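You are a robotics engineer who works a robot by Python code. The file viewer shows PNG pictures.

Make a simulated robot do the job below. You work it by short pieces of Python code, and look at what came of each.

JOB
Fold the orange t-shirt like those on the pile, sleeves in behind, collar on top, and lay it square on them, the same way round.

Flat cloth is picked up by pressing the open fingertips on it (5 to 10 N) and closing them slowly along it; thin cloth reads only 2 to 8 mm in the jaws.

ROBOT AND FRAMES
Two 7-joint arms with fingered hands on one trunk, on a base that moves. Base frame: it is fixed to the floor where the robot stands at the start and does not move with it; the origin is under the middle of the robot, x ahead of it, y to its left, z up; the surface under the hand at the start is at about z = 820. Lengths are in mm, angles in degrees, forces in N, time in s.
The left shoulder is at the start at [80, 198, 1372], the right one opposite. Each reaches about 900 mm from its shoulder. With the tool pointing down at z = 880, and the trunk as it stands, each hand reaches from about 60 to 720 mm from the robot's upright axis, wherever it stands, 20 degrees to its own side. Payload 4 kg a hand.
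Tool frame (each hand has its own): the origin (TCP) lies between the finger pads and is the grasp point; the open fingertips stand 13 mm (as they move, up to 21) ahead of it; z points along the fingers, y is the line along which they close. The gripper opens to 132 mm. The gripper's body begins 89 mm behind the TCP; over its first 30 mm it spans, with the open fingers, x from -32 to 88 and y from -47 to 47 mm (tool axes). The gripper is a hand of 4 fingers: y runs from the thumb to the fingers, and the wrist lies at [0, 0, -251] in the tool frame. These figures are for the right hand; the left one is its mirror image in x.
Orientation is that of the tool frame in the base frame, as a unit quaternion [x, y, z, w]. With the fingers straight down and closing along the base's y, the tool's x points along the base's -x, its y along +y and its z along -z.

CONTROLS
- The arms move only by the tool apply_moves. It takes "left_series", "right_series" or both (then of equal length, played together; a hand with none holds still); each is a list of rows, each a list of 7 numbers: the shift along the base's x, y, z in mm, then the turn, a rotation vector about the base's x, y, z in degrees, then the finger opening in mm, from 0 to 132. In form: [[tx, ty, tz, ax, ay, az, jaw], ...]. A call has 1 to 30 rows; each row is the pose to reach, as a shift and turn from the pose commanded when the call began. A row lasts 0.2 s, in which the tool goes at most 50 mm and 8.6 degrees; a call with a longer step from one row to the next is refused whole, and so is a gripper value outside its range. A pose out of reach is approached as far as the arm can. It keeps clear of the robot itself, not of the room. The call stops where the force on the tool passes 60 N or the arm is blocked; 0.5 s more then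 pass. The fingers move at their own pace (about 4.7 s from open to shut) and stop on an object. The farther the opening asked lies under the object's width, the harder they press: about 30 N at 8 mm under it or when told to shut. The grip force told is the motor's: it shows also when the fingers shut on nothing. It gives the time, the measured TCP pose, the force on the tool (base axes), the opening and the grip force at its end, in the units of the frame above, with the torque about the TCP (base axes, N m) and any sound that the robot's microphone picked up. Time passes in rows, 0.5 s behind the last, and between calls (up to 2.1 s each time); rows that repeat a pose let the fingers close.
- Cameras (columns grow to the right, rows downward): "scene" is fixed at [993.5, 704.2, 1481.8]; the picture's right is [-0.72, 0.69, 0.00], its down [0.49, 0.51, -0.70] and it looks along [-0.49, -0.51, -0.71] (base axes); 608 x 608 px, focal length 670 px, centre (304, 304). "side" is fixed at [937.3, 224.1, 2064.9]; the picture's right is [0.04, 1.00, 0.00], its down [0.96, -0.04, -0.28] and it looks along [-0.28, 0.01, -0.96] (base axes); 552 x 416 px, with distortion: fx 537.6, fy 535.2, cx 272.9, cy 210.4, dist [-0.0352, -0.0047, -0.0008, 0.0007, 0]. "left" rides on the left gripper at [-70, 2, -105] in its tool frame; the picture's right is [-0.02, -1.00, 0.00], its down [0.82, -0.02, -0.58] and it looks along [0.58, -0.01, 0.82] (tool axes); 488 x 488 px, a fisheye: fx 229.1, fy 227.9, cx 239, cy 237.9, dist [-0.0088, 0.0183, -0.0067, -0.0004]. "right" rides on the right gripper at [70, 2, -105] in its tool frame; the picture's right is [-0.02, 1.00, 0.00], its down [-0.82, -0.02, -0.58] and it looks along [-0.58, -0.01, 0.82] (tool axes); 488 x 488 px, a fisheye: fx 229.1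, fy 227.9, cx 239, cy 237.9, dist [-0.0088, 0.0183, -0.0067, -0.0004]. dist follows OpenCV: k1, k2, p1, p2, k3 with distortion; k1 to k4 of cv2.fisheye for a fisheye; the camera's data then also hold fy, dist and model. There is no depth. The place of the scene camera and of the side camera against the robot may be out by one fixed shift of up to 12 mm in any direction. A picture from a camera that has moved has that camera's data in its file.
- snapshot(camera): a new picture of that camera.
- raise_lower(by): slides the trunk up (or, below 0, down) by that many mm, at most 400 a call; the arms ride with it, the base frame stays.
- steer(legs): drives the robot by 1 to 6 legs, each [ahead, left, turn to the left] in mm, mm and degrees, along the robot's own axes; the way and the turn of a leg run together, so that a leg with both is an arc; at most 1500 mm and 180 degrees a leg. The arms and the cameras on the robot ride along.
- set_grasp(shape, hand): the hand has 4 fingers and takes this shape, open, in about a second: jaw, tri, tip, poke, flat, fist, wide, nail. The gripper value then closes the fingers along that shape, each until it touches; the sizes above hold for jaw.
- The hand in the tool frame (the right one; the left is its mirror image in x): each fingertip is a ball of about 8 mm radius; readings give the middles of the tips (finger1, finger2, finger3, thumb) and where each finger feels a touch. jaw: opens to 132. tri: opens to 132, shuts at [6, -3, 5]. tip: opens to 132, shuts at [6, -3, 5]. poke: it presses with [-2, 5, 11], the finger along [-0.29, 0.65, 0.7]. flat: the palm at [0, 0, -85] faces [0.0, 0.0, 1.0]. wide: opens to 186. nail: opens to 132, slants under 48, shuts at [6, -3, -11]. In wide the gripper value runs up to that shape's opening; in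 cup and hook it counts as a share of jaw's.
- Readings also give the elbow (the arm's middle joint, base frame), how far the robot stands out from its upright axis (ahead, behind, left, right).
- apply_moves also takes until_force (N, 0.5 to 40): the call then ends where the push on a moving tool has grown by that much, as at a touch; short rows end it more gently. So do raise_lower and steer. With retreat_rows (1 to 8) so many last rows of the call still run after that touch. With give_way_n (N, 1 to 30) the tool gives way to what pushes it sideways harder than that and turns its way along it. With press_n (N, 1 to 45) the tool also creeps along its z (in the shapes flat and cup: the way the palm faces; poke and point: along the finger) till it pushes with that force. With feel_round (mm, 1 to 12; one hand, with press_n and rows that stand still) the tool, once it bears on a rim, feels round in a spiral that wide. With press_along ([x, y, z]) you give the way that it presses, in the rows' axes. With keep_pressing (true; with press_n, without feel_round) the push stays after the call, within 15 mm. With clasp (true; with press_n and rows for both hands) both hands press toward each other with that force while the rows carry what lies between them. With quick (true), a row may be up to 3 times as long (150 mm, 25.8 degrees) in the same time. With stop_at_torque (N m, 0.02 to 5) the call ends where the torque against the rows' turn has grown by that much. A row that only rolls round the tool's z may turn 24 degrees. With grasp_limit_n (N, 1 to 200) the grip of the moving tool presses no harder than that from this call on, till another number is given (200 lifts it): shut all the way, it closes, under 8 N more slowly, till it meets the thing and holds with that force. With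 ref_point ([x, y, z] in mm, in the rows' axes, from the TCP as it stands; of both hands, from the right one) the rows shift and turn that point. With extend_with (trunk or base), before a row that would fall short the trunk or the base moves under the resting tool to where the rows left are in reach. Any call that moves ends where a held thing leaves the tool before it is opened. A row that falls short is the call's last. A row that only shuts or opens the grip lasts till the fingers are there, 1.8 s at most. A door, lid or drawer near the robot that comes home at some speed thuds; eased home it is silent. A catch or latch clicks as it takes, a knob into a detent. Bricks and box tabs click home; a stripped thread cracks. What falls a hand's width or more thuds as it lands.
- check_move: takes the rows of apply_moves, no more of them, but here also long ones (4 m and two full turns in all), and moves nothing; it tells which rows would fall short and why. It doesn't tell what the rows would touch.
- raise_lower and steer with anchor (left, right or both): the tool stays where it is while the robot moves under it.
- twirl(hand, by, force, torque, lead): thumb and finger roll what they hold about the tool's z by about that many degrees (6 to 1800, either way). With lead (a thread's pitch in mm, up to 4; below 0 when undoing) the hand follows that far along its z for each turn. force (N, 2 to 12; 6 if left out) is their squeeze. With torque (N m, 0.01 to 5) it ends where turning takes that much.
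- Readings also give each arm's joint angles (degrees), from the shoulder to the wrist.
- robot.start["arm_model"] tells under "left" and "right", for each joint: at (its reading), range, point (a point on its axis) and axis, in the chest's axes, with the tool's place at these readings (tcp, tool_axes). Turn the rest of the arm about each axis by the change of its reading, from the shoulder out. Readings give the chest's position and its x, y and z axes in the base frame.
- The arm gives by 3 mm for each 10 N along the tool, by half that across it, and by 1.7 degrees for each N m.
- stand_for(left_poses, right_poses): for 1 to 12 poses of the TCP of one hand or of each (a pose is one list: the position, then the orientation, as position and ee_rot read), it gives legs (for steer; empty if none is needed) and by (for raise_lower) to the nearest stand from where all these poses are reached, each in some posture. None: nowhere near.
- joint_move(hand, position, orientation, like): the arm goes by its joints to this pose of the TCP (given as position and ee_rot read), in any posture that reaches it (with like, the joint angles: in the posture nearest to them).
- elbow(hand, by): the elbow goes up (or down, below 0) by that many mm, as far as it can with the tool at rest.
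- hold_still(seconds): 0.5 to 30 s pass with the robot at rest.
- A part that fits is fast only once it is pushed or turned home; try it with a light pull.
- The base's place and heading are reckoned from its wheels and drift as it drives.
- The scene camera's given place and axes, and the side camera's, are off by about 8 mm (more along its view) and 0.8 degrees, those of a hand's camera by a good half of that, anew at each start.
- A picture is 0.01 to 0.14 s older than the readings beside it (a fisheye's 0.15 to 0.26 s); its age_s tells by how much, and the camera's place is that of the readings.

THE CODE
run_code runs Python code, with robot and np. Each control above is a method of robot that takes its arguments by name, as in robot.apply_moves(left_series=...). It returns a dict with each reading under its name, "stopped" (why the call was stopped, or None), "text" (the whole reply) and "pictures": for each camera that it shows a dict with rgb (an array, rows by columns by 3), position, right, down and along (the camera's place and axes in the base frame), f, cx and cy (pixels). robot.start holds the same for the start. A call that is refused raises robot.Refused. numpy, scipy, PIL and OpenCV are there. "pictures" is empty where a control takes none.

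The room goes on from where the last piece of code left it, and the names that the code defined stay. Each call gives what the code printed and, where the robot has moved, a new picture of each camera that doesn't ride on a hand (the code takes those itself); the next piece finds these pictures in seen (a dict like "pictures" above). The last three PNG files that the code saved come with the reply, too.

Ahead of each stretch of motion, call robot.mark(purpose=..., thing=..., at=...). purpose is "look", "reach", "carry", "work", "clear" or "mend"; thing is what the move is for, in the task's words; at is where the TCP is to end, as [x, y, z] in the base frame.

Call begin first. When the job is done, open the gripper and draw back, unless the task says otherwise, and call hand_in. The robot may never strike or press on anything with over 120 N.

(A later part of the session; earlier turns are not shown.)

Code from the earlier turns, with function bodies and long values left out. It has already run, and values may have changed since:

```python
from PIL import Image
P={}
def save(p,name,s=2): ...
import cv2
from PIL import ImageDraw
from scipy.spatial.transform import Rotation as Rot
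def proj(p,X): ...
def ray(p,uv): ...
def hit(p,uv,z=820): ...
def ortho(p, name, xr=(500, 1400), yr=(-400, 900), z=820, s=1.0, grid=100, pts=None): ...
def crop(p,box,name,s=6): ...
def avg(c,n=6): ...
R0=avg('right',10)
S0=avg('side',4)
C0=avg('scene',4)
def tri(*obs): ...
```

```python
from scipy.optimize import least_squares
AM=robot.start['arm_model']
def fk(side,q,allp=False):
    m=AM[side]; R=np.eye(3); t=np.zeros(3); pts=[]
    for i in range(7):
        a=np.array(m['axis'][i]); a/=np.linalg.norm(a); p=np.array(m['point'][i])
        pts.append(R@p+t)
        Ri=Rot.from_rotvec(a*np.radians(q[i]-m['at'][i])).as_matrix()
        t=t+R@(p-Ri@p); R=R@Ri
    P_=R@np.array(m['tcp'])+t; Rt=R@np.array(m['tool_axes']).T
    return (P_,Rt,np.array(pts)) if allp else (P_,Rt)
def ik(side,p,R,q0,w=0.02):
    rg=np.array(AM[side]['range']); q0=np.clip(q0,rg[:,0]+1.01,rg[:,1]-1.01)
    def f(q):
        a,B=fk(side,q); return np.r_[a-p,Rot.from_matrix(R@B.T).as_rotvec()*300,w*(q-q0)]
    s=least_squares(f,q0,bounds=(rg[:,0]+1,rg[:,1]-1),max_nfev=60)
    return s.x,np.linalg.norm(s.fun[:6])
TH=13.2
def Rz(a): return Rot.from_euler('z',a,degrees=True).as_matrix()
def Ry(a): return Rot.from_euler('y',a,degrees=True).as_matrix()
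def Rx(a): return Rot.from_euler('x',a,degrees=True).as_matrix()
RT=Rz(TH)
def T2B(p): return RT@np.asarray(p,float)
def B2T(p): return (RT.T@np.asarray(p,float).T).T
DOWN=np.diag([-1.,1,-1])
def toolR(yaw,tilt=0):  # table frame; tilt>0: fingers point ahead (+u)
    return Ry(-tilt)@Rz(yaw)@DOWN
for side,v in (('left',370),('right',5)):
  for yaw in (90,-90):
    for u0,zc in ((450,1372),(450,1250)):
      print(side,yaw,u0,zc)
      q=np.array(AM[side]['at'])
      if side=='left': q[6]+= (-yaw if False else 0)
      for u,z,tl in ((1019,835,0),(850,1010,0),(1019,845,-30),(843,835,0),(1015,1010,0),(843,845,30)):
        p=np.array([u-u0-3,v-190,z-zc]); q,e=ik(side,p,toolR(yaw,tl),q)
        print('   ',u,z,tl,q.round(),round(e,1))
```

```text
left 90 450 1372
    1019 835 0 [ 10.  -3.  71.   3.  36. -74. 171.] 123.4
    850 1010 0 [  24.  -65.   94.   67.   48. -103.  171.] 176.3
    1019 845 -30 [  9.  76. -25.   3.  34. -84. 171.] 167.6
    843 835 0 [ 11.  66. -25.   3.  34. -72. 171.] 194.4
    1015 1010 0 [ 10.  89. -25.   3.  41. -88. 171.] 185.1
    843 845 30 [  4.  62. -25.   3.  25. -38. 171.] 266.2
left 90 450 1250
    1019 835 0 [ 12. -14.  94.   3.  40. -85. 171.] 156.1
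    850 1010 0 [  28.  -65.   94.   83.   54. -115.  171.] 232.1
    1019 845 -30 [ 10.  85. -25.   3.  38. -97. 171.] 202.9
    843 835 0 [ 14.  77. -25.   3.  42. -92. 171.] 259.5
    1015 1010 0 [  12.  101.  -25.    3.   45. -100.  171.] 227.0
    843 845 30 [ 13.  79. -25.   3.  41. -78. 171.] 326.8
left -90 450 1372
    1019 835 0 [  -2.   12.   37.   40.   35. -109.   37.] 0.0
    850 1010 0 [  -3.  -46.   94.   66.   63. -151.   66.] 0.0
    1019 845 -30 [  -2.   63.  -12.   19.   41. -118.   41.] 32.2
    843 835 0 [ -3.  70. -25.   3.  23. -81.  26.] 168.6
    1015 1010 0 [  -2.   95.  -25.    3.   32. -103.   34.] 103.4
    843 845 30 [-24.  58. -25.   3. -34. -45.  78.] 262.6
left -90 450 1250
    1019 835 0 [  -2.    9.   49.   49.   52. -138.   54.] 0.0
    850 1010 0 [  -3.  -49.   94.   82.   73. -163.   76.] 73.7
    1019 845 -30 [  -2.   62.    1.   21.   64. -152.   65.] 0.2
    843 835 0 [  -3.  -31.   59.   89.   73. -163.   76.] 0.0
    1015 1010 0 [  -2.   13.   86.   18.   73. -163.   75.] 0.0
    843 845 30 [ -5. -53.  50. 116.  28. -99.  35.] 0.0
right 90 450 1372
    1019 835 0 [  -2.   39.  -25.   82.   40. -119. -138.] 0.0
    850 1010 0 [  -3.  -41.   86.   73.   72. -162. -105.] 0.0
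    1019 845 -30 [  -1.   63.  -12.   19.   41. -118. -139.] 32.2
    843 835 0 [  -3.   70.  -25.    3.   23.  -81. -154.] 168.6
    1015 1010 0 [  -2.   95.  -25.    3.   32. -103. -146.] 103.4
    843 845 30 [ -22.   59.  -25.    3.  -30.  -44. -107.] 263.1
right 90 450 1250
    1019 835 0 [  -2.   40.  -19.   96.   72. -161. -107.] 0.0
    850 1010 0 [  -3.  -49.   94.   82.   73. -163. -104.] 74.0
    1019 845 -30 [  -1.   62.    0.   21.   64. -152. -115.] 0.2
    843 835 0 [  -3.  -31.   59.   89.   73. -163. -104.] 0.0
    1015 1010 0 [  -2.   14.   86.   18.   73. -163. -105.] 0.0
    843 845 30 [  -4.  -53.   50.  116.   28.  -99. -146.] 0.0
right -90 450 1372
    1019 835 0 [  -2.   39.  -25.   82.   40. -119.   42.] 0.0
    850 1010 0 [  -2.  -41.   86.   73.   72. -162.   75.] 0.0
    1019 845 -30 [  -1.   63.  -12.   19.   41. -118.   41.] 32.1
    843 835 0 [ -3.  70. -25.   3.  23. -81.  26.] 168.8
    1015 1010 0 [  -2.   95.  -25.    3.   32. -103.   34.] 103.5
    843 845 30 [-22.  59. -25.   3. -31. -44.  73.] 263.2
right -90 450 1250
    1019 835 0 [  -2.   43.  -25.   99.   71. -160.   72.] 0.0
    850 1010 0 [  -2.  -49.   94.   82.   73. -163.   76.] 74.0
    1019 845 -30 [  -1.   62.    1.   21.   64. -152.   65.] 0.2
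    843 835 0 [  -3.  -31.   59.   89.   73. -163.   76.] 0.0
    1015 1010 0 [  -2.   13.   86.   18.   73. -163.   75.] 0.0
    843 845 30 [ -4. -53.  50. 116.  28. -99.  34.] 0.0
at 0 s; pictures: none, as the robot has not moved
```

```python
last=robot.start
def pose(side,r=None):
    r=r or last
    return np.array(r[side+'_position'],float),Rot.from_quat(r[side+'_ee_rot']).as_matrix()
def row(p0,R0_,p,R,j): return [*(np.asarray(p)-p0).round(2).tolist(),*np.degrees(Rot.from_matrix(R@R0_.T).as_rotvec()).round(3).tolist(),float(j)]
def chk(L,Rr):
    a=pose('left');b=pose('right')
    r=robot.check_move(left_series=[row(*a,p,R,60) for p,R in L],right_series=[row(*b,p,R,60) for p,R in Rr]); return r['text']
# cross fold: robot at (u0,v0) heading h in the table frame
for (u0,v0,h,sep,sp,yl,yr) in [(520,-60,30,130,0,-180,0),(520,-60,30,130,6,-180,0),(520,-60,30,130,6,-180,180),(520,0,40,130,6,-180,180),(500,0,15,130,6,-180,0),(500,0,15,140,10,-180,0)]:
    M=Rz(-h); f=lambda u,v,z: M@np.array([u-u0,v-v0,0])+[0,0,z]
    zz=835+100
    L=[(np.array([400,300,1000.]),toolR(-90)),(f(931-sep/2,197,zz+80),M@toolR(yl,sp)),(f(931-sep/2,197,zz),M@toolR(yl,sp))]
    Rr=[(np.array([600,0,1050.]),toolR(60 if yr else 0)),(f(931+sep/2,197,zz+80),M@toolR(yr,-sp)),(f(931+sep/2,197,zz),M@toolR(yr,-sp))]
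    print((u0,v0,h,sep,sp,yl,yr),chk(L,Rr),'\n')
```

```text
(520, -60, 30, 130, 0, -180, 0) left hand would fall short: row 2, 3 (row 2: joint 3, 7 at its end (1 is at the shoulder); short by 136.0 mm and 129.0 degrees; another posture of the arm reaches the last pose; with extend_with the robot looks for a place from which the rows are in reach)
right hand would fall short: row 1, 2, 3 (row 1: joint 3, 6 at its end (1 is at the shoulder); short by 87.0 mm and 0.0 degrees; another posture of the arm reaches the last pose; with extend_with the robot looks for a place from which the rows are in reach)
left fingertips at the last pose, as now bent (base frame): [[374.0, -7.0, 931.0], [405.0, -25.0, 931.0], [480.0, 104.0, 931.0], [448.0, 122.0, 931.0]]
right fingertips at the last pose, as now bent (base frame): [[560.0, 56.0, 931.0], [591.0, 38.0, 931.0], [517.0, -90.0, 931.0], [486.0, -72.0, 931.0]] 

(520, -60, 30, 130, 6, -180, 0) left hand would fall short: row 2, 3 (row 2: joint 3, 7 at its end (1 is at the shoulder); short by 135.0 mm and 128.0 degrees; another posture of the arm reaches the last pose; with extend_with the robot looks for a place from which the rows are in reach)
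right hand would fall short: row 1, 2, 3 (row 1: joint 3, 6 at its end (1 is at the shoulder); short by 87.0 mm and 0.0 degrees; another posture of the arm reaches the last pose; with extend_with the robot looks for a place from which the rows are in reach)
left fingertips at the last pose, as now bent (base frame): [[375.0, -7.0, 929.0], [406.0, -25.0, 933.0], [480.0, 103.0, 933.0], [449.0, 121.0, 929.0]]
right fingertips at the last pose, as now bent (base frame): [[559.0, 56.0, 933.0], [590.0, 38.0, 929.0], [516.0, -90.0, 929.0], [485.0, -72.0, 933.0]] 

(520, -60, 30, 130, 6, -180, 180) left hand would fall short: row 2, 3 (row 2: joint 3, 7 at its end (1 is at the shoulder); short by 135.0 mm and 128.0 degrees; another posture of the arm reaches the last pose; with extend_with the robot looks for a place from which the rows are in reach)
right hand would fall short: row 1, 2, 3 (row 1: joint 3, 6 at its end (1 is at the shoulder); short by 87.0 mm and 54.0 degrees; another posture of the arm reaches the last pose; with extend_with the robot looks for a place from which the rows are in reach)
left fingertips at the last pose, as now bent (base frame): [[375.0, -7.0, 929.0], [406.0, -25.0, 933.0], [480.0, 103.0, 933.0], [449.0, 121.0, 929.0]]
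right fingertips at the last pose, as now bent (base frame): [[516.0, -90.0, 929.0], [485.0, -72.0, 933.0], [559.0, 56.0, 933.0], [590.0, 38.0, 929.0]] 

(520, 0, 40, 130, 6, -180, 180) left hand would fall short: row 2, 3 (row 2: the arm would meet the robot's body; short by 335.0 mm and 207.0 degrees; the last pose is in reach with the trunk moved by 50.0 mm; with extend_with the robot looks for a place from which the rows are in reach)
right hand would fall short: row 1, 2, 3 (row 1: joint 3, 6 at its end (1 is at the shoulder); short by 87.0 mm and 54.0 degrees; another posture of the arm reaches the last pose; with extend_with the robot looks for a place from which the rows are in reach)
left fingertips at the last pose, as now bent (base frame): [[330.0, -118.0, 929.0], [357.0, -141.0, 933.0], [452.0, -28.0, 933.0], [425.0, -5.0, 929.0]]
right fingertips at the last pose, as now bent (base frame): [[455.0, -225.0, 929.0], [427.0, -202.0, 933.0], [522.0, -88.0, 933.0], [550.0, -111.0, 929.0]] 

(500, 0, 15, 130, 6, -180, 0) left hand would fall short: row 2, 3 (row 2: the arm would meet the robot's body; short by 152.0 mm and 189.0 degrees; another posture of the arm reaches the last pose; with extend_with the robot looks for a place from which the rows are in reach)
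right hand would fall short: row 1, 2 (row 1: joint 3, 6 at its end (1 is at the shoulder); short by 87.0 mm and 0.0 degrees; another posture of the arm reaches the last pose; with extend_with the robot looks for a place from which the rows are in reach)
left fingertips at the last pose, as now bent (base frame): [[367.0, 28.0, 929.0], [402.0, 18.0, 933.0], [440.0, 161.0, 933.0], [406.0, 170.0, 929.0]]
right fingertips at the last pose, as now bent (base frame): [[529.0, 137.0, 933.0], [564.0, 127.0, 929.0], [525.0, -16.0, 929.0], [491.0, -6.0, 933.0]] 

(500, 0, 15, 140, 10, -180, 0) left hand would fall short: row 2, 3 (row 2: the arm would meet the robot's body; short by 151.0 mm and 189.0 degrees; another posture of the arm reaches the last pose; with extend_with the robot looks for a place from which the rows are in reach)
right hand would fall short: row 1, 2 (row 1: joint 3, 6 at its end (1 is at the shoulder); short by 87.0 mm and 0.0 degrees; another posture of the arm reaches the last pose; with extend_with the robot looks for a place from which the rows are in reach)
left fingertips at the last pose, as now bent (base frame): [[363.0, 29.0, 928.0], [397.0, 19.0, 934.0], [436.0, 162.0, 934.0], [401.0, 172.0, 928.0]]
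right fingertips at the last pose, as now bent (base frame): [[534.0, 135.0, 934.0], [568.0, 126.0, 928.0], [530.0, -17.0, 928.0], [495.0, -8.0, 934.0]]
at 0 s; pictures: scene, side
```

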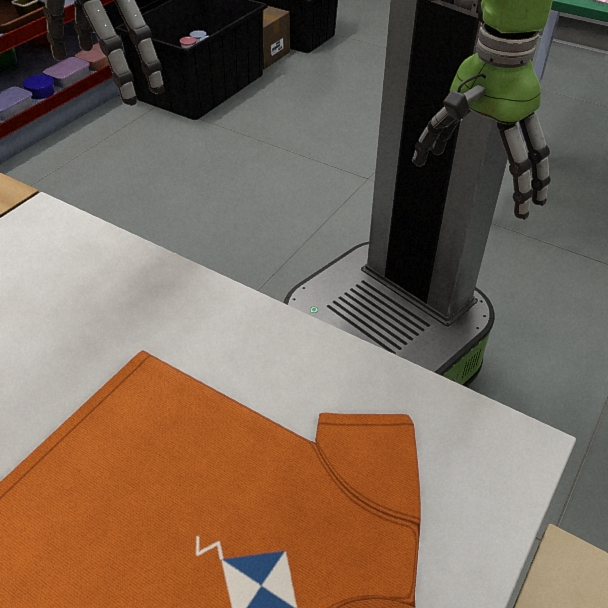

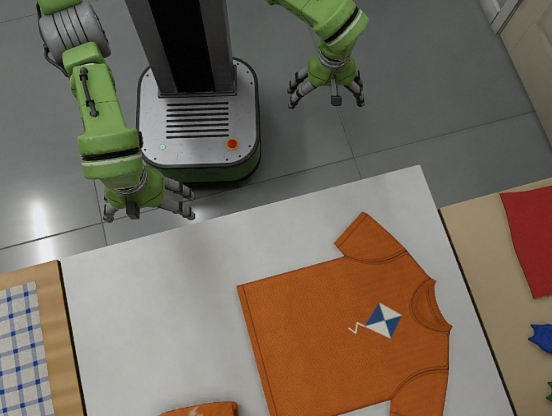

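```python
import time
def ikm(side,p,R,seeds):
    best=None
    for s in seeds:
        q,e=ik(side,p,R,np.array(s,float),w=0.005)
        if best is None or e<best[1]: best=(q,e)
        if e<0.5: break
    return best
t=time.time()
seeds=[[0,20,10,70,50,-130,50],[0,-40,80,70,50,-130,50],[0,70,-20,60,60,-150,50],[0,-30,20,120,50,-130,50]]
for tl in (0,25,-25):
    print('tilt',tl,'      ',' '.join('%4d'%r for r in range(250,801,50)))
    for dz in range(-200,-651,-50):
        print('%12d'%dz,' '.join('%4d'%min(999,ikm('right',np.array([r,-199,dz]),toolR(-90,tl),seeds)[1]) for r in range(250,801,50)))
print(time.time()-t)
```

```text
tilt 0         250  300  350  400  450  500  550  600  650  700  750  800
        -200  128  111   99  101   91   54    8    0    0    0   21   60
        -250   93   77   65   66   55   28    0    0    0    0   20   58
        -300   58   42   31   30   19    0    0    0    0    0   21   60
        -350   21    6    0    0    0    0    0    0    0    0   26   64
        -400    0    0    0    0    0    0    0    0    0    0   33   71
        -450    0    0    0    0    0    0    0    0    0    5   43   81
        -500    0    0    0    0    0    0    0    0    0   19   56   94
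        -550    0    0    0    0    0    0    0    0    0   35   72  109
        -600    0    0    0    0    0    0    0    0   19   55   91  128
        -650    0    0    0    0    0    0    0    9   42   77  113  149
tilt 25         250  300  350  400  450  500  550  600  650  700  750  800
        -200   44   26    7    7    2    0    0    0    0    0    0    0
        -250   18    0    0    0    0    0    0    0    0    0    0    0
        -300   20    0    0    0    0    0    0    0    0    0    0    0
        -350   16    0    0    0    0    0    0    0    0    0    0    0
        -400    3    0    0    0    0    0    0    0    0    0    0    0
        -450    0    0    0    0    0    0    0    0    0    0    0    7
        -500    0    0    0    0    0    0    0    0    0    0    0   24
        -550    0    0    0    0    0    0    0    0    0    0    5   44
        -600    0    0    0    0    0    0    0    0    0    0   29   68
        -650    0    0    0    0    0    0    0    0    0   19   56   94
tilt -25         250  300  350  400  450  500  550  600  650  700  750  800
        -200  204  193  193  155  127   84   42    1   27   66  105  143
        -250  165  156  158  119   92   79   41    2   26   65  104  142
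        -300  124  118  120   82   55   47   29    0   28   67  105  143
        -350   83   82   78   44   19   14    0    0   33   71  109  147
        -400   40   43   34    9    0    0    0    4   41   79  116  154
        -450    0    1    0    0    0    0    0   16   52   88  125  162
        -500    0    0    0    0    0    0    0   30   65  101  137  174
        -550    0    0    0    0    0    0   12   46   80  115  151  187
        -600    0    0    0    0    0    0   32   65   98  133  168  203
        -650    0    0    0    0    0   23   54   86  119  152  186  221
23.450678825378418
at 0 s; pictures: none, as the robot has not moved
```

```python
def legto(u,v,h,r):
    x,y,hd=r['robot x, y, heading']; tgt=T2B([u,v,0]); t=TH+h-hd
    d=Rz(-(hd+t/2))@(tgt-[x,y,0]); d/=np.sinc(np.radians(t)/2/np.pi)
    return [round(d[0],1),round(d[1],1),round(t,2)]
leg=legto(450,190,0,last); print(leg)
robot.mark(purpose='reach',thing='orange t-shirt',at=T2B([843,190,1020]).round().tolist())
last=robot.steer(legs=[leg]); print(last['text'])
R1=avg('right',8); L1=avg('left',4)
save(R1,'r.png');save(L1,'l.png')
```

```text
[np.float64(428.5), np.float64(240.1), 13.3]
time_s: 3.8
left_position: [664.5, 731.8, 1018.6]
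left_ee_rot: [-0.113, 0.994, 0.0, 0.0]
left_contact_force: [-1.4, -0.5, -0.5]
left_ft_torque: [0.07, -0.16, -0.11]
left_gripper_width: 131.9
left_gripper_force: 0.0
left_shape: jaw
left_fingertips: [[-17.8, 74.2, 5.4], [17.3, 74.4, 5.1], [17.9, -73.9, 5.1], [-18.0, -73.9, 5.5]]
left_joint angles: [31.2, -39.5, 93.2, 61.9, 66.2, -155.0, 124.9]
left_elbow: [453.0, 526.0, 1172.0]
right_position: [1009.6, 452.5, 1126.8]
right_ee_rot: [-0.114, 0.993, -0.002, -0.001]
right_contact_force: [0.8, -0.2, -1.3]
right_ft_torque: [0.0, 0.06, -0.06]
right_gripper_width: 131.9
right_gripper_force: 0.0
right_shape: jaw
right_fingertips: [[18.1, 74.0, 5.2], [-17.8, 73.9, 4.6], [-18.3, -73.8, 4.6], [17.8, -74.9, 5.0]]
right_joint angles: [-21.5, 79.4, -26.7, 65.5, 74.3, -164.1, 5.8]
right_elbow: [770.0, 288.0, 1268.0]
trunk travel left (down, up): [-782.0, 58.0]
robot x, y, heading: [382.0, 282.7, 12.9]
stands out: [700.0, 280.0, 460.0, 280.0]
chest position: [387.5, 284.0, 1372.2]
chest axes: [[0.9742, 0.2257, -0.0033], [-0.2257, 0.9742, -0.0015], [0.0029, 0.0022, 1.0]]
at 4 s; pictures: scene, side, r.png, l.png
```

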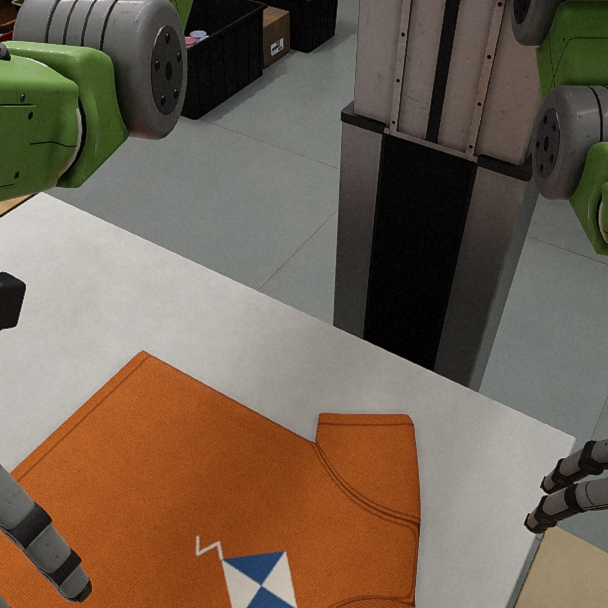

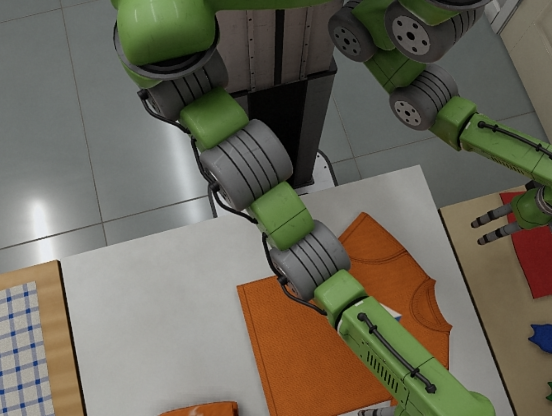

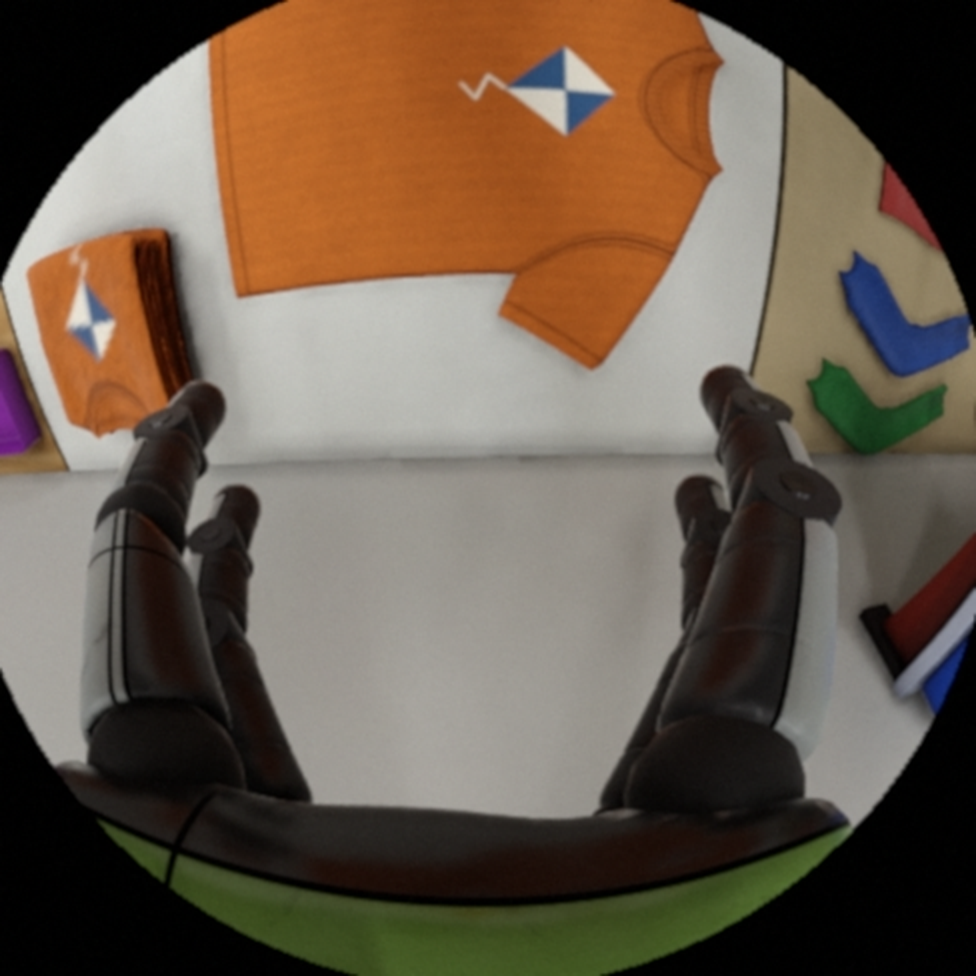

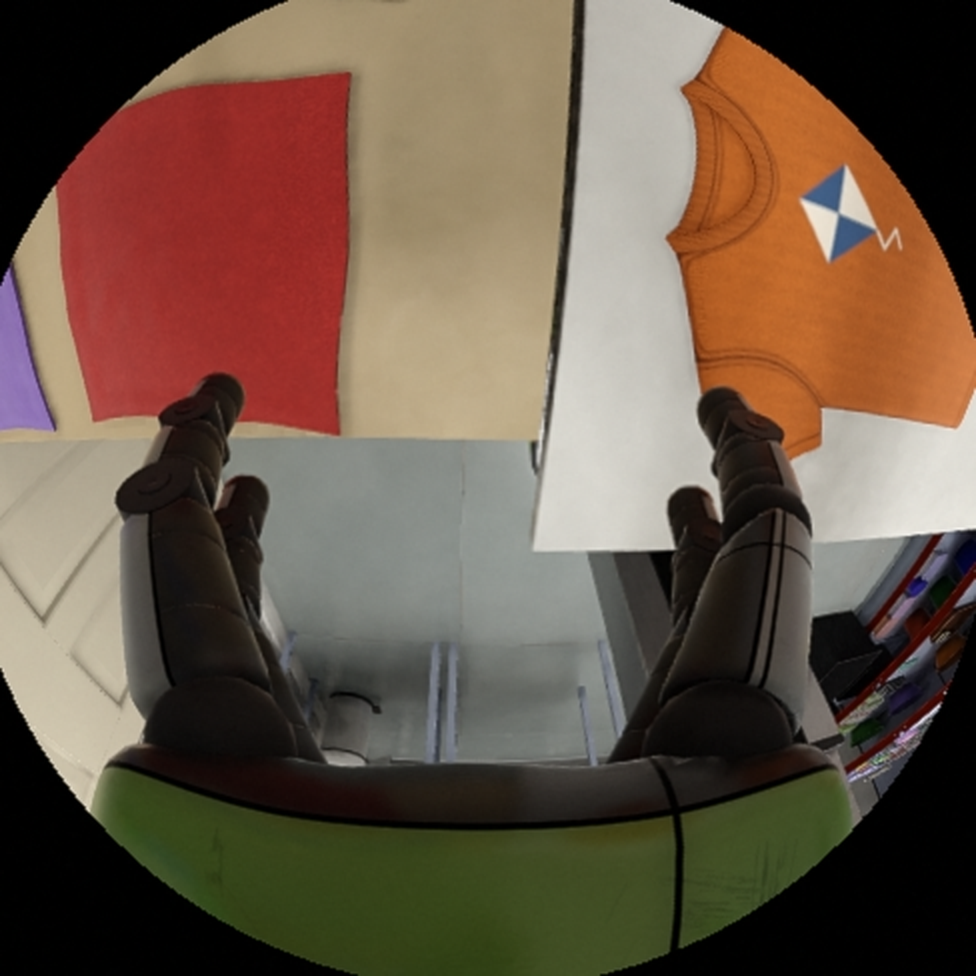

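```python
def camT(p):
    q=dict(p)
    for k in ('position','right','down','along'): q[k]=B2T(p[k])
    return q
def orthoT(p,name,ur=(600,1300),vr=(-330,500),z=822,s=1.4,grid=50,pts=None): return ortho(camT(p),name,xr=ur,yr=vr,z=z,s=s,grid=grid,pts=pts)
orthoT(R1,'a.png');orthoT(L1,'b.png');orthoT(S0,'c.png');
```

```text
at 4 s; pictures: a.png, b.png, c.png
```

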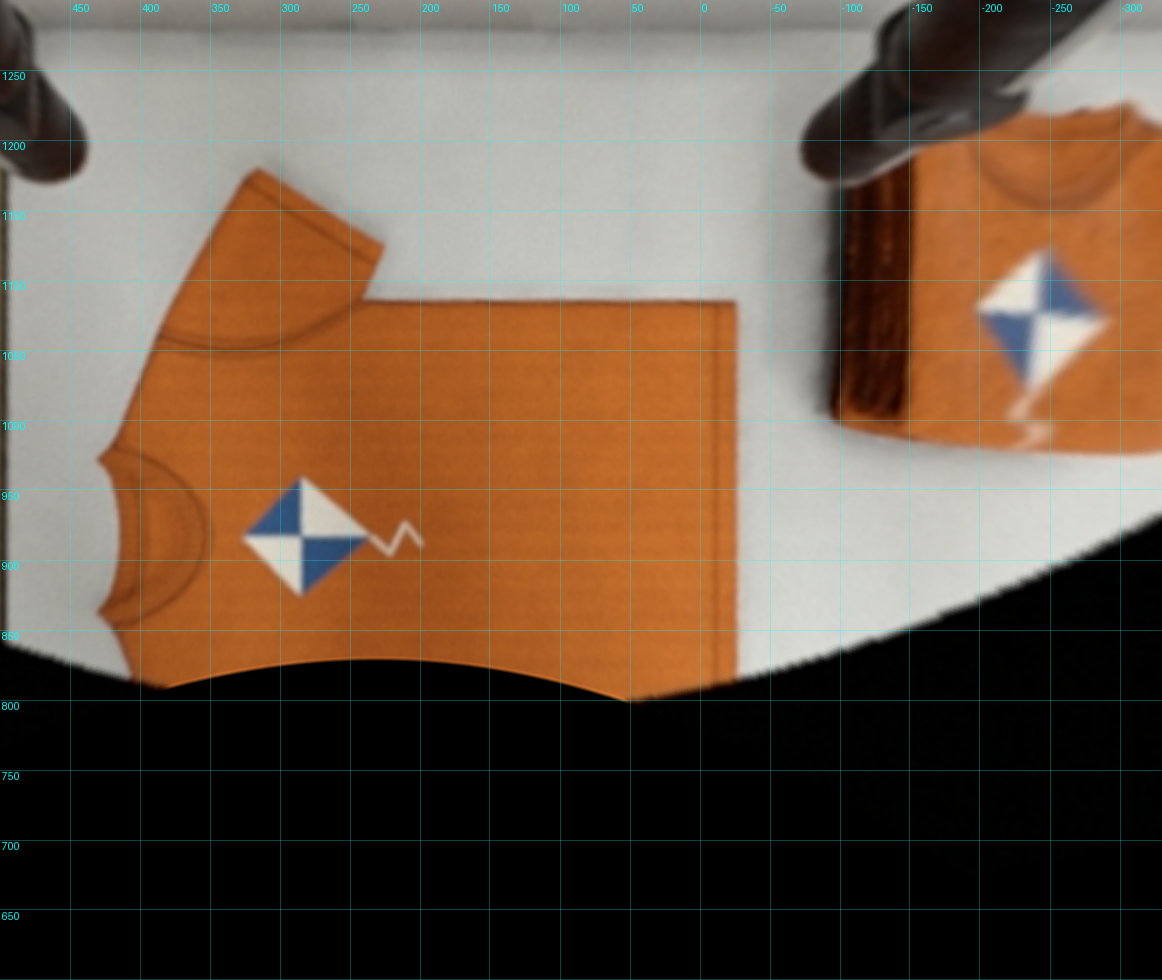

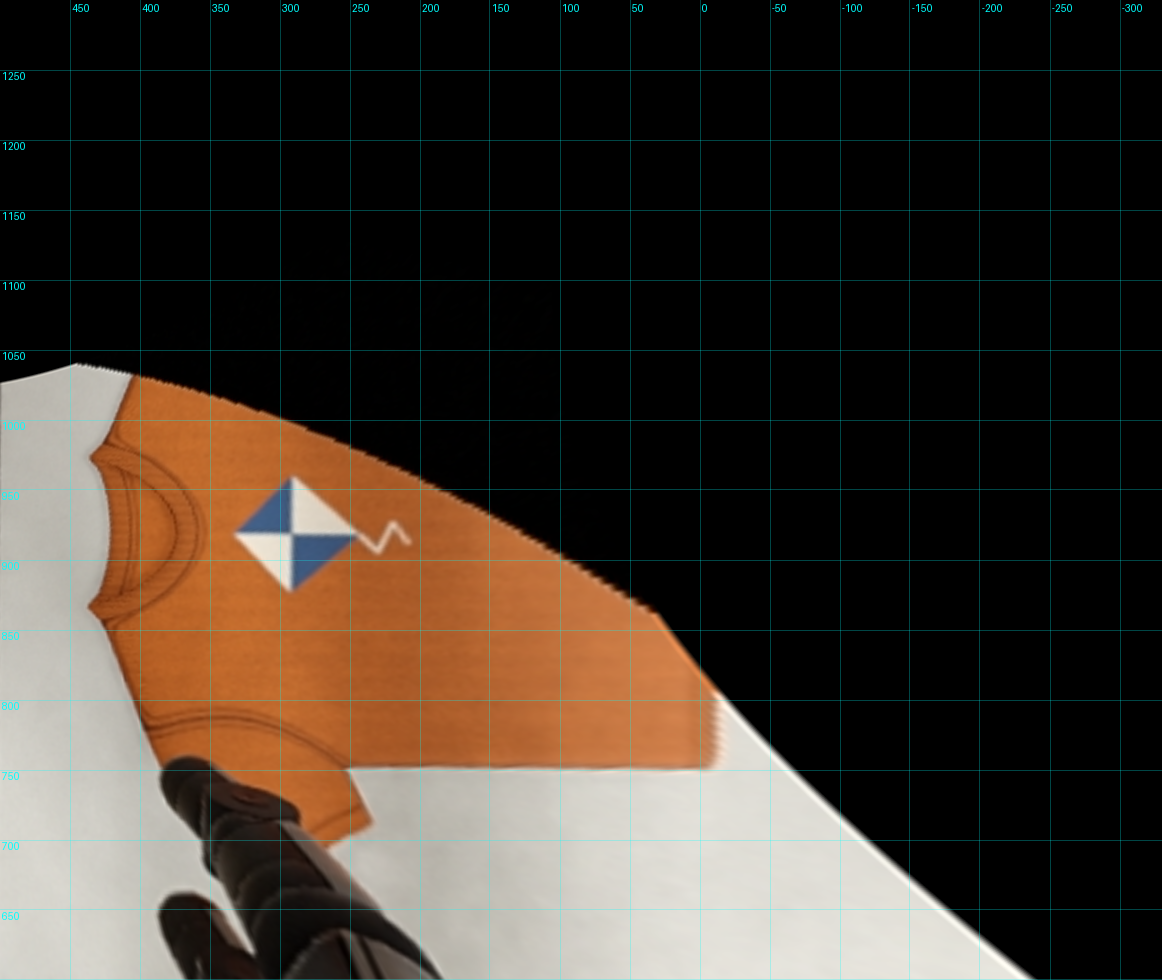

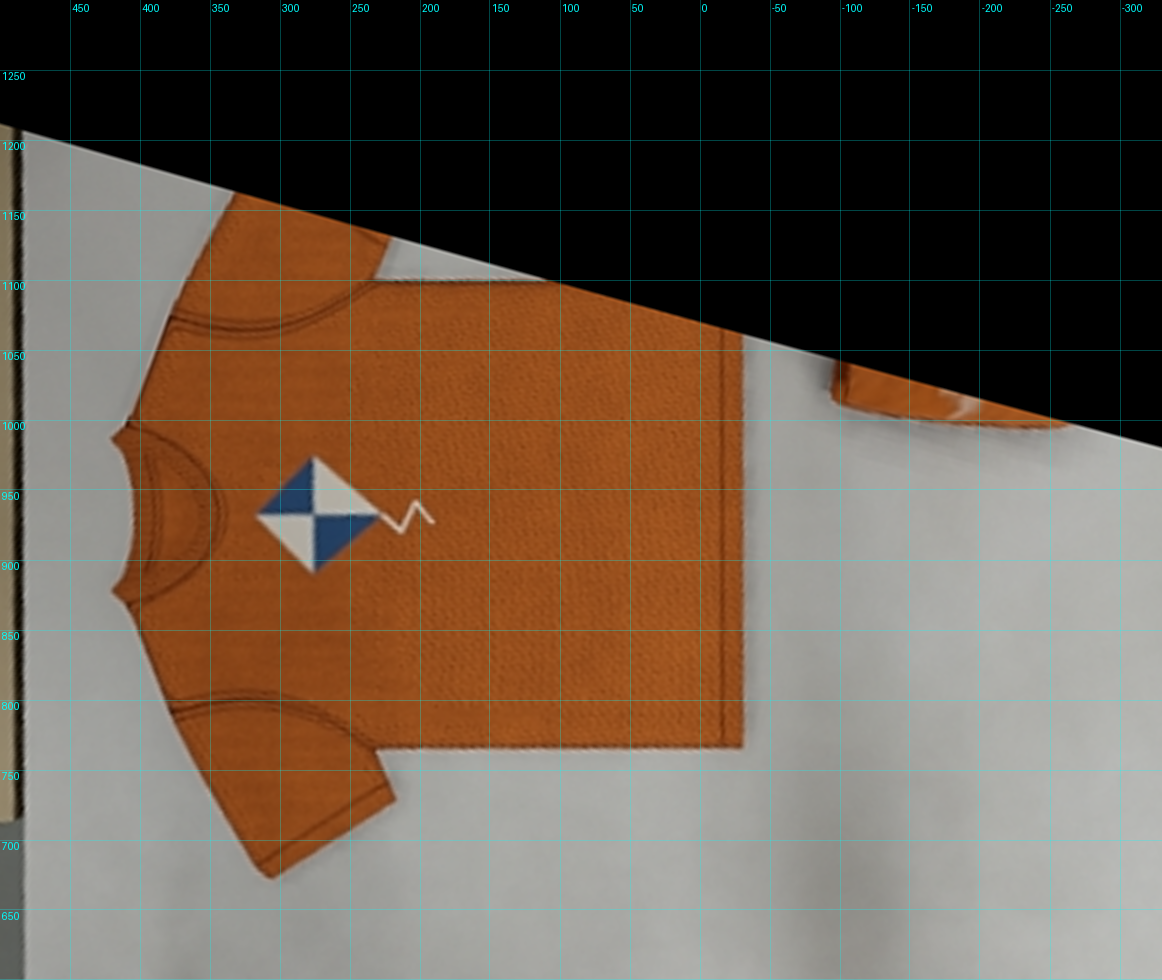

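```python
a=orthoT(R1,'a.png',ur=(940,1280),vr=(-330,-40),z=880,s=3,grid=20)
b=orthoT(R0,'b.png',ur=(940,1280),vr=(-330,-40),z=880,s=3,grid=20)
crop(R1,(5,100,115,230),'c.png',8)
```

```text
at 4 s; pictures: a.png, b.png, c.png
```

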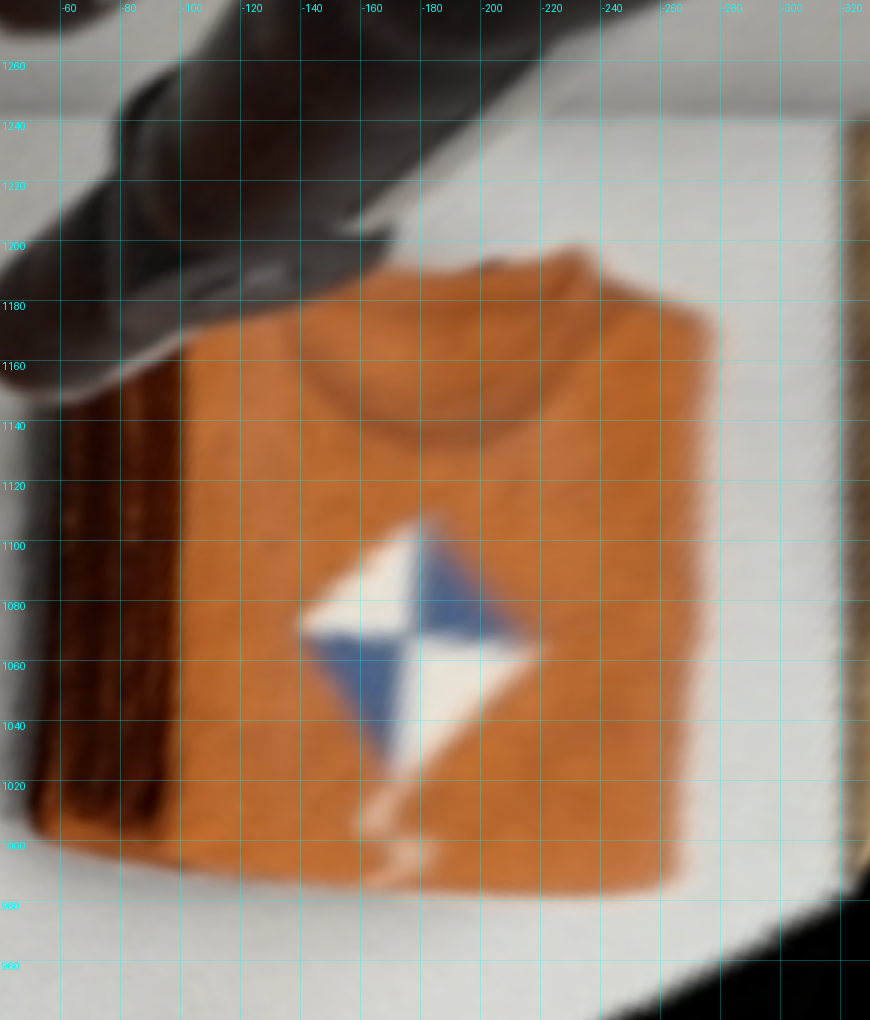

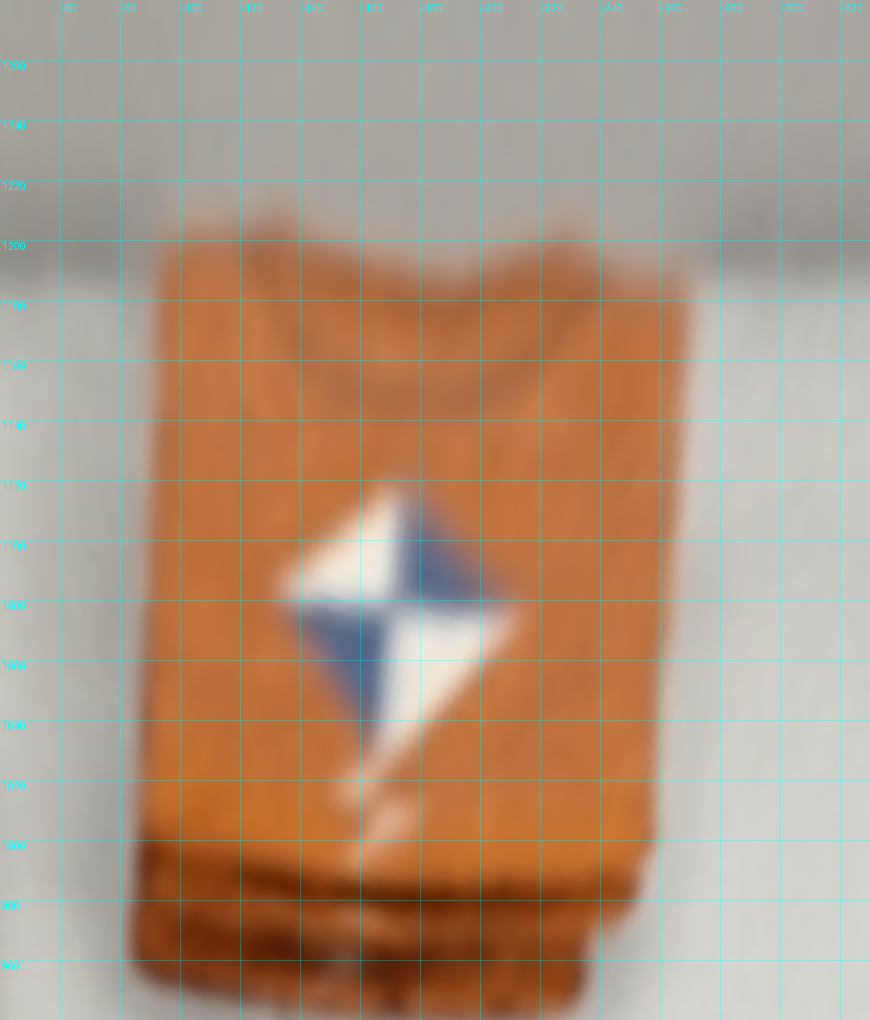

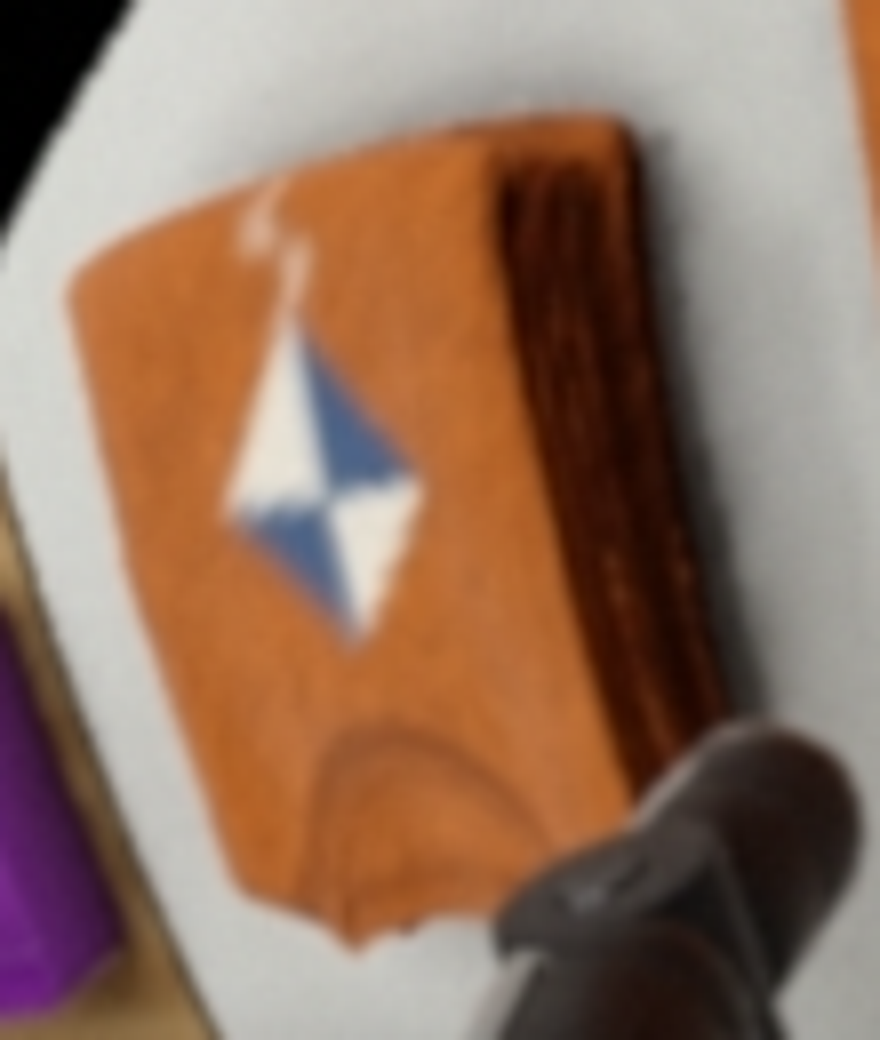

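```python
from scipy.interpolate import PchipInterpolator
def RB(yaw,tilt=0,roll=0): return RT@Rx(roll)@toolR(yaw,tilt)
def st(side,r=None):
    p,R=pose(side,r); return B2T(p),R
def mkrows(side,traj):
    # traj: list of (posT,Rbase,jaw); rotation vectors kept continuous
    p0,R0_=pose(side); rows=[]; prev=np.zeros(3)
    for p,R,j in traj:
        rv=Rot.from_matrix(R@R0_.T).as_rotvec(); n=np.linalg.norm(rv)
        if n>1e-6:
            alt=rv/n*(n-2*np.pi)
            if np.linalg.norm(alt-prev)<np.linalg.norm(rv-prev): rv=alt
        prev=rv
        rows.append([*(T2B(p)-p0).round(2).tolist(),*np.degrees(rv).round(3).tolist(),round(float(j),1)])
    return rows
def path(W,n,ease=0.6,ts=None):
    # W rows: u,v,z,yaw,tilt,jaw[,roll]
    W=np.array([list(w)+[0]*(7-len(w)) for w in W],float)
    if ts is None:
        d=np.linalg.norm(np.diff(W[:,:3],axis=0),axis=1)+1e-3; ts=np.r_[0,np.cumsum(d)]/d.sum()
    s=np.arange(1,n+1)/n; s=(1-ease)*s+ease*(0.5-0.5*np.cos(np.pi*s))
    Q=PchipInterpolator(ts,W,axis=0)(s)
    return [(q[:3],RB(q[3],q[4],q[6]),q[5]) for q in Q]
def steps(rows):
    a=np.array([[0]*7]+rows,float); R_=Rot.from_rotvec(np.radians(a[:,3:6]))
    return np.linalg.norm(np.diff(a[:,:3],axis=0),axis=1).max().round(1),np.degrees((R_[1:]*R_[:-1].inv()).magnitude()).max().round(1)
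def show(r=None):
    r=r or last
    print('t',r['time_s'],'stopped',r['stopped'],'chest',r['chest position'])
    for s in ('left','right'):
        p,R=st(s,r); Rt=RT.T@R
        print(s,p.round(1),'z',Rt[:,2].round(3),'x',Rt[:,0].round(3),'F',B2T(r[s+'_contact_force']).round(1),'w',r[s+'_gripper_width'],'g',r[s+'_gripper_force'],'q',r[s+'_joint angles']); print('    tips',r[s+'_fingertips'])
def go(L=None,Rr=None,check=False,**k):
    global last
    a={}
    if L is not None: a['left_series']=mkrows('left',L)
    if Rr is not None: a['right_series']=mkrows('right',Rr)
    print({s:steps(v) for s,v in a.items()})
    if check: t=robot.check_move(**a)['text']; print(t); return t
    last=robot.apply_moves(**a,**k); show()
    ex=[l for l in last['text'].split('\n') if l.split(':')[0] not in robot.start and l.strip()]
    if ex: print('NOTE',ex)
    return last
show()
pl,_=st('left'); pr,_=st('right')
U1=828.5
L=path([[*pl,0,0,44],[U1,400,915,-75,0,44],[U1,370,865,-90,0,44]],18,ts=[0,.75,1])
Rr=path([[*pr,0,0,44],[U1+35,30,930,75,0,44],[U1,8,865,90,0,44]],18,ts=[0,.75,1])
go(L,Rr,check=True)
```

```text
t 3.8 stopped None chest [387.5, 284.0, 1372.2]
left [ 814.1  560.7 1018.6] z [ 0.  0. -1.] x [-1.     0.004  0.   ] F [-1.5 -0.2 -0.5] w 131.9 g 0.0 q [31.2, -39.5, 93.2, 61.9, 66.2, -155.0, 124.9]
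    tips [[-17.8, 74.2, 5.4], [17.3, 74.4, 5.1], [17.9, -73.9, 5.1], [-18.0, -73.9, 5.5]]
right [1086.3  210.  1126.8] z [-0.002 -0.004 -1.   ] x [-1.     0.002  0.002] F [ 0.7 -0.4 -1.3] w 131.9 g 0.0 q [-21.5, 79.4, -26.7, 65.5, 74.3, -164.1, 5.8]
    tips [[18.1, 74.0, 5.2], [-17.8, 73.9, 4.6], [-18.3, -73.8, 4.6], [17.8, -74.9, 5.0]]
{'left_series': (np.float64(18.6), np.float64(7.2)), 'right_series': (np.float64(33.8), np.float64(7.2))}
right hand would fall short: row 1, 2, 3, 4, 5, 6, 7, 8, 9, 10, 11, 12, 13, 14, 15, 16, 17, 18 (row 1: joint 3, 6 at its end (1 is at the shoulder); short by 15.0 mm and 3.0 degrees; another posture of the arm reaches the last pose; with extend_with the robot looks for a place from which the rows are in reach)
left fingertips at the last pose, as now bent (base frame): [[797.0, 547.0, 861.0], [789.0, 582.0, 861.0], [645.0, 548.0, 861.0], [653.0, 513.0, 861.0]]
right fingertips at the last pose, as now bent (base frame): [[734.0, 160.0, 862.0], [726.0, 195.0, 862.0], [870.0, 229.0, 862.0], [878.0, 194.0, 861.0]]
at 4 s; pictures: scene, side
```

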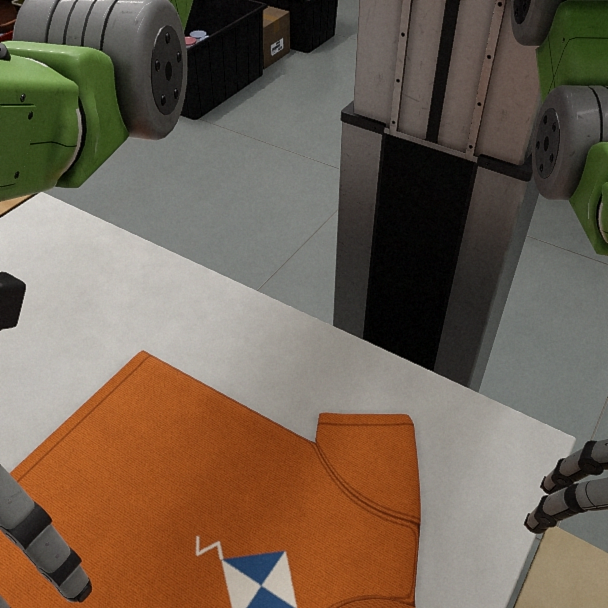

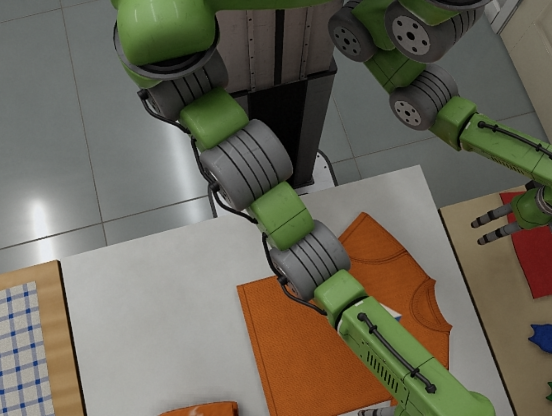

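```python
for mid in ([1075,170,1010,20,0,44],[1070,150,960,25,0,44],[1075,170,1010,20,12,44]):
    Rr=path([[*pr,0,0,44],mid,[U1+90,40,895,72,0,44],[U1,8,865,90,0,44]],18,ts=[0,.33,.72,1])
    go(None,Rr,check=True)
```

```text
{'right_series': (np.float64(53.7), np.float64(11.7))}
every row is in reach
right fingertips at the last pose, as now bent (base frame): [[734.0, 160.0, 862.0], [726.0, 195.0, 862.0], [870.0, 229.0, 862.0], [878.0, 194.0, 861.0]]
{'right_series': (np.float64(44.4), np.float64(10.1))}
every row is in reach
right fingertips at the last pose, as now bent (base frame): [[734.0, 160.0, 862.0], [726.0, 195.0, 862.0], [870.0, 229.0, 862.0], [878.0, 194.0, 861.0]]
{'right_series': (np.float64(53.7), np.float64(12.1))}
every row is in reach
right fingertips at the last pose, as now bent (base frame): [[734.0, 160.0, 862.0], [726.0, 195.0, 862.0], [870.0, 229.0, 862.0], [878.0, 194.0, 861.0]]
at 4 s; pictures: scene, side
```

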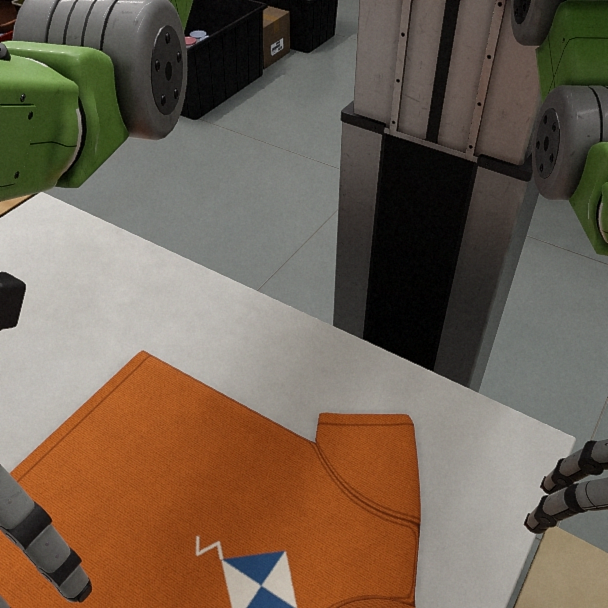

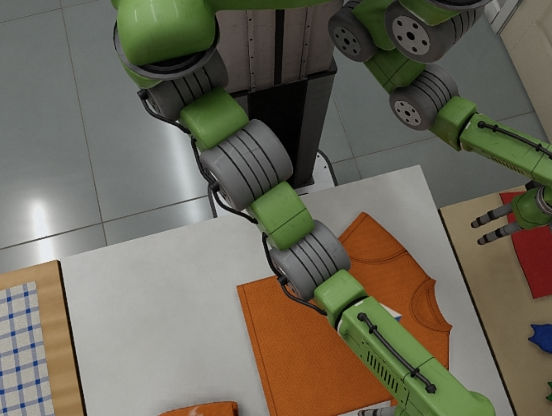

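```python
L=path([[*pl,0,0,44],[U1,400,915,-75,0,44],[U1,370,865,-90,0,44]],20,ts=[0,.75,1])
Rr=path([[*pr,0,0,44],[1065,155,985,30,0,44],[U1+90,40,900,68,0,44],[U1,8,865,90,0,44]],20,ts=[0,.35,.72,1])
t=go(L,Rr,check=True)
if 'every row' in t:
    robot.mark(purpose='reach',thing='orange t-shirt, near side fold line',at=T2B([U1,8,835]).round().tolist())
    go(L,Rr)
    R2=avg('right',4); L2=avg('left',4); save(R2,'r.png');save(L2,'l.png')
```

```text
{'left_series': (np.float64(16.8), np.float64(6.5)), 'right_series': (np.float64(43.3), np.float64(7.3))}
every row is in reach
left fingertips at the last pose, as now bent (base frame): [[797.0, 547.0, 861.0], [789.0, 582.0, 861.0], [645.0, 548.0, 861.0], [653.0, 513.0, 861.0]]
right fingertips at the last pose, as now bent (base frame): [[734.0, 160.0, 862.0], [726.0, 195.0, 862.0], [870.0, 229.0, 862.0], [878.0, 194.0, 861.0]]
{'left_series': (np.float64(16.8), np.float64(6.5)), 'right_series': (np.float64(43.3), np.float64(7.3))}
t 8.9 stopped None chest [385.3, 281.4, 1369.7]
left [826.4 368.3 866.2] z [-0.003  0.    -1.   ] x [0.002 1.    0.   ] F [ 0.1 -0.   1.9] w 43.7 g 0.0 q [-2.7, -29.4, 47.4, 86.8, 48.7, -132.6, 51.4]
    tips [[-17.9, 30.0, 4.6], [17.6, 29.9, 5.7], [17.9, -30.5, 5.0], [-18.3, -29.9, 6.3]]
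right [826.    5.9 866.6] z [-0.002  0.006 -1.   ] x [ 0.001 -1.    -0.006] F [ 0.8 -0.8 -0.1] w 43.4 g 0.2 q [-3.1, 8.6, -24.7, 129.1, 61.2, -148.7, -116.1]
    tips [[18.0, 29.8, 5.0], [-17.9, 29.8, 5.0], [-17.6, -30.1, 5.3], [17.8, -29.8, 4.4]]
NOTE ["left joints allow a turn about the tool's z of: [230.0, -130.0]", "right joints allow a turn about the tool's z of: [290.0, -50.0]"]
at 9 s; pictures: scene, side, r.png, l.png
```

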